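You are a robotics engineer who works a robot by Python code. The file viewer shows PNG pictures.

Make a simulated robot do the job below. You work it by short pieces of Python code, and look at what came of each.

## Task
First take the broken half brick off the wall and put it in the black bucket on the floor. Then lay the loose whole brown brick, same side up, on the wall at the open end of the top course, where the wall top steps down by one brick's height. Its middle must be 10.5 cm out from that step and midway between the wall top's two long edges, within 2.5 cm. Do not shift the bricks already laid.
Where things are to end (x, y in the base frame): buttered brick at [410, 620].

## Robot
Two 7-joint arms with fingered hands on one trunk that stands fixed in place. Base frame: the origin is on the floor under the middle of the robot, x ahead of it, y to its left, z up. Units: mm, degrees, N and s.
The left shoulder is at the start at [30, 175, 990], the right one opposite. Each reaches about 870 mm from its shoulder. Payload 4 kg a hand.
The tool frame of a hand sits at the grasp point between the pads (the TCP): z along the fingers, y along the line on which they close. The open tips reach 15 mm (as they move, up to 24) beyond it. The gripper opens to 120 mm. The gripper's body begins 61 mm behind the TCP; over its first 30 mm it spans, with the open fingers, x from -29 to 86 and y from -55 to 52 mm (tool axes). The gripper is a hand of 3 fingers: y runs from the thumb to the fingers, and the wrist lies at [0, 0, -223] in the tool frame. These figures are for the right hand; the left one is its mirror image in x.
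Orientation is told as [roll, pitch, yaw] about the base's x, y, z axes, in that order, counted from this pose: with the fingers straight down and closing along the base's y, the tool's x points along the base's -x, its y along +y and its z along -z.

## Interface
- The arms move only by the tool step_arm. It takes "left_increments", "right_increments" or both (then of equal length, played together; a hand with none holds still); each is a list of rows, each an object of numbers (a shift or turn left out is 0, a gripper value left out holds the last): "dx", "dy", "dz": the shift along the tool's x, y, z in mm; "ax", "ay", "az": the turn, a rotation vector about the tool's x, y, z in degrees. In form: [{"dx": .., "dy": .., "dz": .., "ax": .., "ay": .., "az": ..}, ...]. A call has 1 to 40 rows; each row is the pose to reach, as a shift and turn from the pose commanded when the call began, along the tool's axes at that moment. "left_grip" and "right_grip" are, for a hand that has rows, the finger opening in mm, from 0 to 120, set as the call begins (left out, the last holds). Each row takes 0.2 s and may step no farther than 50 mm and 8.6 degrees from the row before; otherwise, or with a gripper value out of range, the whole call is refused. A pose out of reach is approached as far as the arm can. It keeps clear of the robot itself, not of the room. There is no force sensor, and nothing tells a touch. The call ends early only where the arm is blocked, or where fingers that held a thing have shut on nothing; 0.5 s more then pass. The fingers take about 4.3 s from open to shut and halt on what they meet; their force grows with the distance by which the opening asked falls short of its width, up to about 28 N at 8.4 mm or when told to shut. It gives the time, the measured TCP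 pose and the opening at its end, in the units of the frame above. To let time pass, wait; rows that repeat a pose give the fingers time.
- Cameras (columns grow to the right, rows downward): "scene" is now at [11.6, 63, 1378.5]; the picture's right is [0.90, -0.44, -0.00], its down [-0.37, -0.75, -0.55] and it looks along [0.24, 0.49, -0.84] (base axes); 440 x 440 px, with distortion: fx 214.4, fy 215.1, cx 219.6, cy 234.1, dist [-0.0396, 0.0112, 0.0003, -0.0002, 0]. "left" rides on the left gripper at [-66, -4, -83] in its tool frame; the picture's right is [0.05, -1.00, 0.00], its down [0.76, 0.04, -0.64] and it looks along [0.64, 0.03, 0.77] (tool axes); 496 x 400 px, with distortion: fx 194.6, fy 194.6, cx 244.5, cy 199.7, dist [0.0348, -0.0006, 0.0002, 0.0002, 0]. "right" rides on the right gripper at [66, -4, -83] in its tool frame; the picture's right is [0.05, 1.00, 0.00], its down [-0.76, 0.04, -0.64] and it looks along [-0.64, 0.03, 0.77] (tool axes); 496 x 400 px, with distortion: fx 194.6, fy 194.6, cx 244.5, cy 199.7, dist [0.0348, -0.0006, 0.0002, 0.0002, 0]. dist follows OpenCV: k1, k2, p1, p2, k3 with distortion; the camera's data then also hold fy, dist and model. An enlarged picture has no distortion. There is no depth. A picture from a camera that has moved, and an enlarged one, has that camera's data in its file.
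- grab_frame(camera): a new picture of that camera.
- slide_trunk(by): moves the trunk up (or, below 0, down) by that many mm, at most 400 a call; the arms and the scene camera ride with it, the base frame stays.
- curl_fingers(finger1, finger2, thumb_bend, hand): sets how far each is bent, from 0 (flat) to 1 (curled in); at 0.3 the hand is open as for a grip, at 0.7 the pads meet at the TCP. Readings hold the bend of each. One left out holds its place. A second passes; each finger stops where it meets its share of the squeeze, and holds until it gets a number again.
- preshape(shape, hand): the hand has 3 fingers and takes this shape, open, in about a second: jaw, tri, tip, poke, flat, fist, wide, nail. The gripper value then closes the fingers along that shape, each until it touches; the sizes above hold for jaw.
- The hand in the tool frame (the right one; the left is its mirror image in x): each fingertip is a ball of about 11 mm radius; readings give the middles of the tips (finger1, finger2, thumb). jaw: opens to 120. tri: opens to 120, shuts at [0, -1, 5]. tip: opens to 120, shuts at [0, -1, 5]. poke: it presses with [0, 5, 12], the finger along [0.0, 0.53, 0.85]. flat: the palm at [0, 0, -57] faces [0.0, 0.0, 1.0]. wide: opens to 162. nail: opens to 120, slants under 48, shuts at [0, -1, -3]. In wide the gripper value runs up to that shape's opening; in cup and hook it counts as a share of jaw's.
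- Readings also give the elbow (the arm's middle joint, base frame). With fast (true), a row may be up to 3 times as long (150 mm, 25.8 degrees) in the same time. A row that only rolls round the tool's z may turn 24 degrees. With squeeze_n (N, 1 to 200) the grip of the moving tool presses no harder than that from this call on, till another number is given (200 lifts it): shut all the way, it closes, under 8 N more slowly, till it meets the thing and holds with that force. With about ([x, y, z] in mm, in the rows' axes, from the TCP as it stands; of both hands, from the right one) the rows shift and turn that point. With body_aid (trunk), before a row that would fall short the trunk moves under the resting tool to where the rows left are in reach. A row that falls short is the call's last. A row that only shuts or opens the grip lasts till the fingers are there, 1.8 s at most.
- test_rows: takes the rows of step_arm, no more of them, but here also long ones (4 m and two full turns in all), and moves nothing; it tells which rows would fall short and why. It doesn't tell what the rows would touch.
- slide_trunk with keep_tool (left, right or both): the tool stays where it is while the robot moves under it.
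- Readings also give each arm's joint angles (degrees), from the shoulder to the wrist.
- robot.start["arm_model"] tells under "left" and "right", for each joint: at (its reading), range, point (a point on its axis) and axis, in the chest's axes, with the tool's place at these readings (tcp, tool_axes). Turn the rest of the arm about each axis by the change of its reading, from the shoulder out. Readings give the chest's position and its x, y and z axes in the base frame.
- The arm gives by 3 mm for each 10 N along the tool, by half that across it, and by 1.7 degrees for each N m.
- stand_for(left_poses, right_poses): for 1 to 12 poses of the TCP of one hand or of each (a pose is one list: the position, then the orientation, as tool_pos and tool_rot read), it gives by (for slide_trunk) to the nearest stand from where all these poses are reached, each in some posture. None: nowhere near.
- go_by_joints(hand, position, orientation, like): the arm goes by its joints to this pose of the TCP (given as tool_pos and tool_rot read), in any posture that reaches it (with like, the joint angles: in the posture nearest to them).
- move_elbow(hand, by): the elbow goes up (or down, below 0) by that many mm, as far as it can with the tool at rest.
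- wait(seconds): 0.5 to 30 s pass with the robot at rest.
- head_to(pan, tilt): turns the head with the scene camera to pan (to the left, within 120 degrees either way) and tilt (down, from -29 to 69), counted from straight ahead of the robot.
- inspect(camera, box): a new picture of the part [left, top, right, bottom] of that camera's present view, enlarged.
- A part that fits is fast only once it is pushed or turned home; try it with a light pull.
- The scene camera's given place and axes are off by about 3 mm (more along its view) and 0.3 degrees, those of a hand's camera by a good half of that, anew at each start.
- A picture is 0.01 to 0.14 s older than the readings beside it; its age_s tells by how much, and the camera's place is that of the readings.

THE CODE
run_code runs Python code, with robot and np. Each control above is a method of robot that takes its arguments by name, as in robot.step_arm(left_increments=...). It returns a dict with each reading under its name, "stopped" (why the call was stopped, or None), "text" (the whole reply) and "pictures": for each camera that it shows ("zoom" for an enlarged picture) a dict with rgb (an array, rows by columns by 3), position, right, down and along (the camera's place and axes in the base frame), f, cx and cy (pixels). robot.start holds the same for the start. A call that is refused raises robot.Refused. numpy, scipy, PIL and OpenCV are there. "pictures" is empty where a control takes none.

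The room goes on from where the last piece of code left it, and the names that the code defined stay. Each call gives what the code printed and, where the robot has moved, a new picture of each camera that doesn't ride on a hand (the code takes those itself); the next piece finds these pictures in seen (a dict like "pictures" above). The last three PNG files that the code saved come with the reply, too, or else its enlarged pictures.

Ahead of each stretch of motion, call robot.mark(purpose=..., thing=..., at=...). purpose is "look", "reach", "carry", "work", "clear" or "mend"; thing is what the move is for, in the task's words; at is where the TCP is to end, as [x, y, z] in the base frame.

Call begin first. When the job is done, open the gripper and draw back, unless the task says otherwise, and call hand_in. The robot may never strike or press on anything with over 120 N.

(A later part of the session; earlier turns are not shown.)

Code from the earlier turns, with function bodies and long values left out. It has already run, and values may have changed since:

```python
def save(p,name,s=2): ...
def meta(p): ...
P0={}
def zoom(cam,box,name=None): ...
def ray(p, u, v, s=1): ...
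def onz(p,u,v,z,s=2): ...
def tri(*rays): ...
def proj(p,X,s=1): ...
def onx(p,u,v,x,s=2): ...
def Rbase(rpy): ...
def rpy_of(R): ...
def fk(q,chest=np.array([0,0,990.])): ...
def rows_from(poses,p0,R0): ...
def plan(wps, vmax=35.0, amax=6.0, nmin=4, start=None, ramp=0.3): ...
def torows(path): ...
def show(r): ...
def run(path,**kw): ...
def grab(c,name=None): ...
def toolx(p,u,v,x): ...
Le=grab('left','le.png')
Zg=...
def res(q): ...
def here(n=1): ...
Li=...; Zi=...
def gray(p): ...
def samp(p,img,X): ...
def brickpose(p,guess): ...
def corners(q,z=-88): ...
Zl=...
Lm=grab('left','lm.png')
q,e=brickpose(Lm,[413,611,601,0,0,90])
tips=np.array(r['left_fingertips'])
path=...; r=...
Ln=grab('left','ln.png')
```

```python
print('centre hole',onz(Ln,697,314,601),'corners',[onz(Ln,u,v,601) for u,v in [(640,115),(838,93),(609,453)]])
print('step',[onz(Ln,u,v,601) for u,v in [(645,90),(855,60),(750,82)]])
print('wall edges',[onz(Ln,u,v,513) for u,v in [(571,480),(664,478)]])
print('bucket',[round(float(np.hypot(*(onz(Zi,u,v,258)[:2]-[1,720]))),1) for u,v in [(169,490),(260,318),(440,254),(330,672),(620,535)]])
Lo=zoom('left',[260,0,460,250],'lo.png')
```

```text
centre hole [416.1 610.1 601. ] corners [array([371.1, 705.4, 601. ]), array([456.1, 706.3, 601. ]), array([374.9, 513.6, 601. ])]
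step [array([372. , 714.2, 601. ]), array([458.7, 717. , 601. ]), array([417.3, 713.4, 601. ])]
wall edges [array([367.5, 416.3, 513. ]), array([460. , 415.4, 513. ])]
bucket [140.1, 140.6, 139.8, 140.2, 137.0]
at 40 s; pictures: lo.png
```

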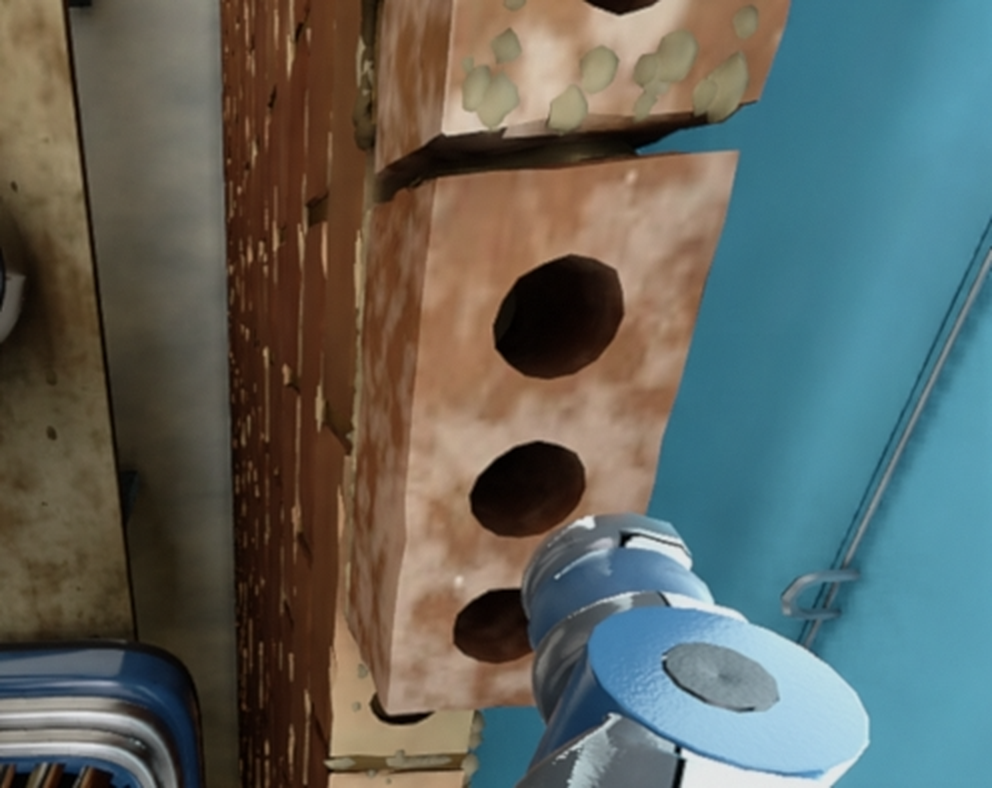

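Request:
hand_in()

```text
Handed in.
```

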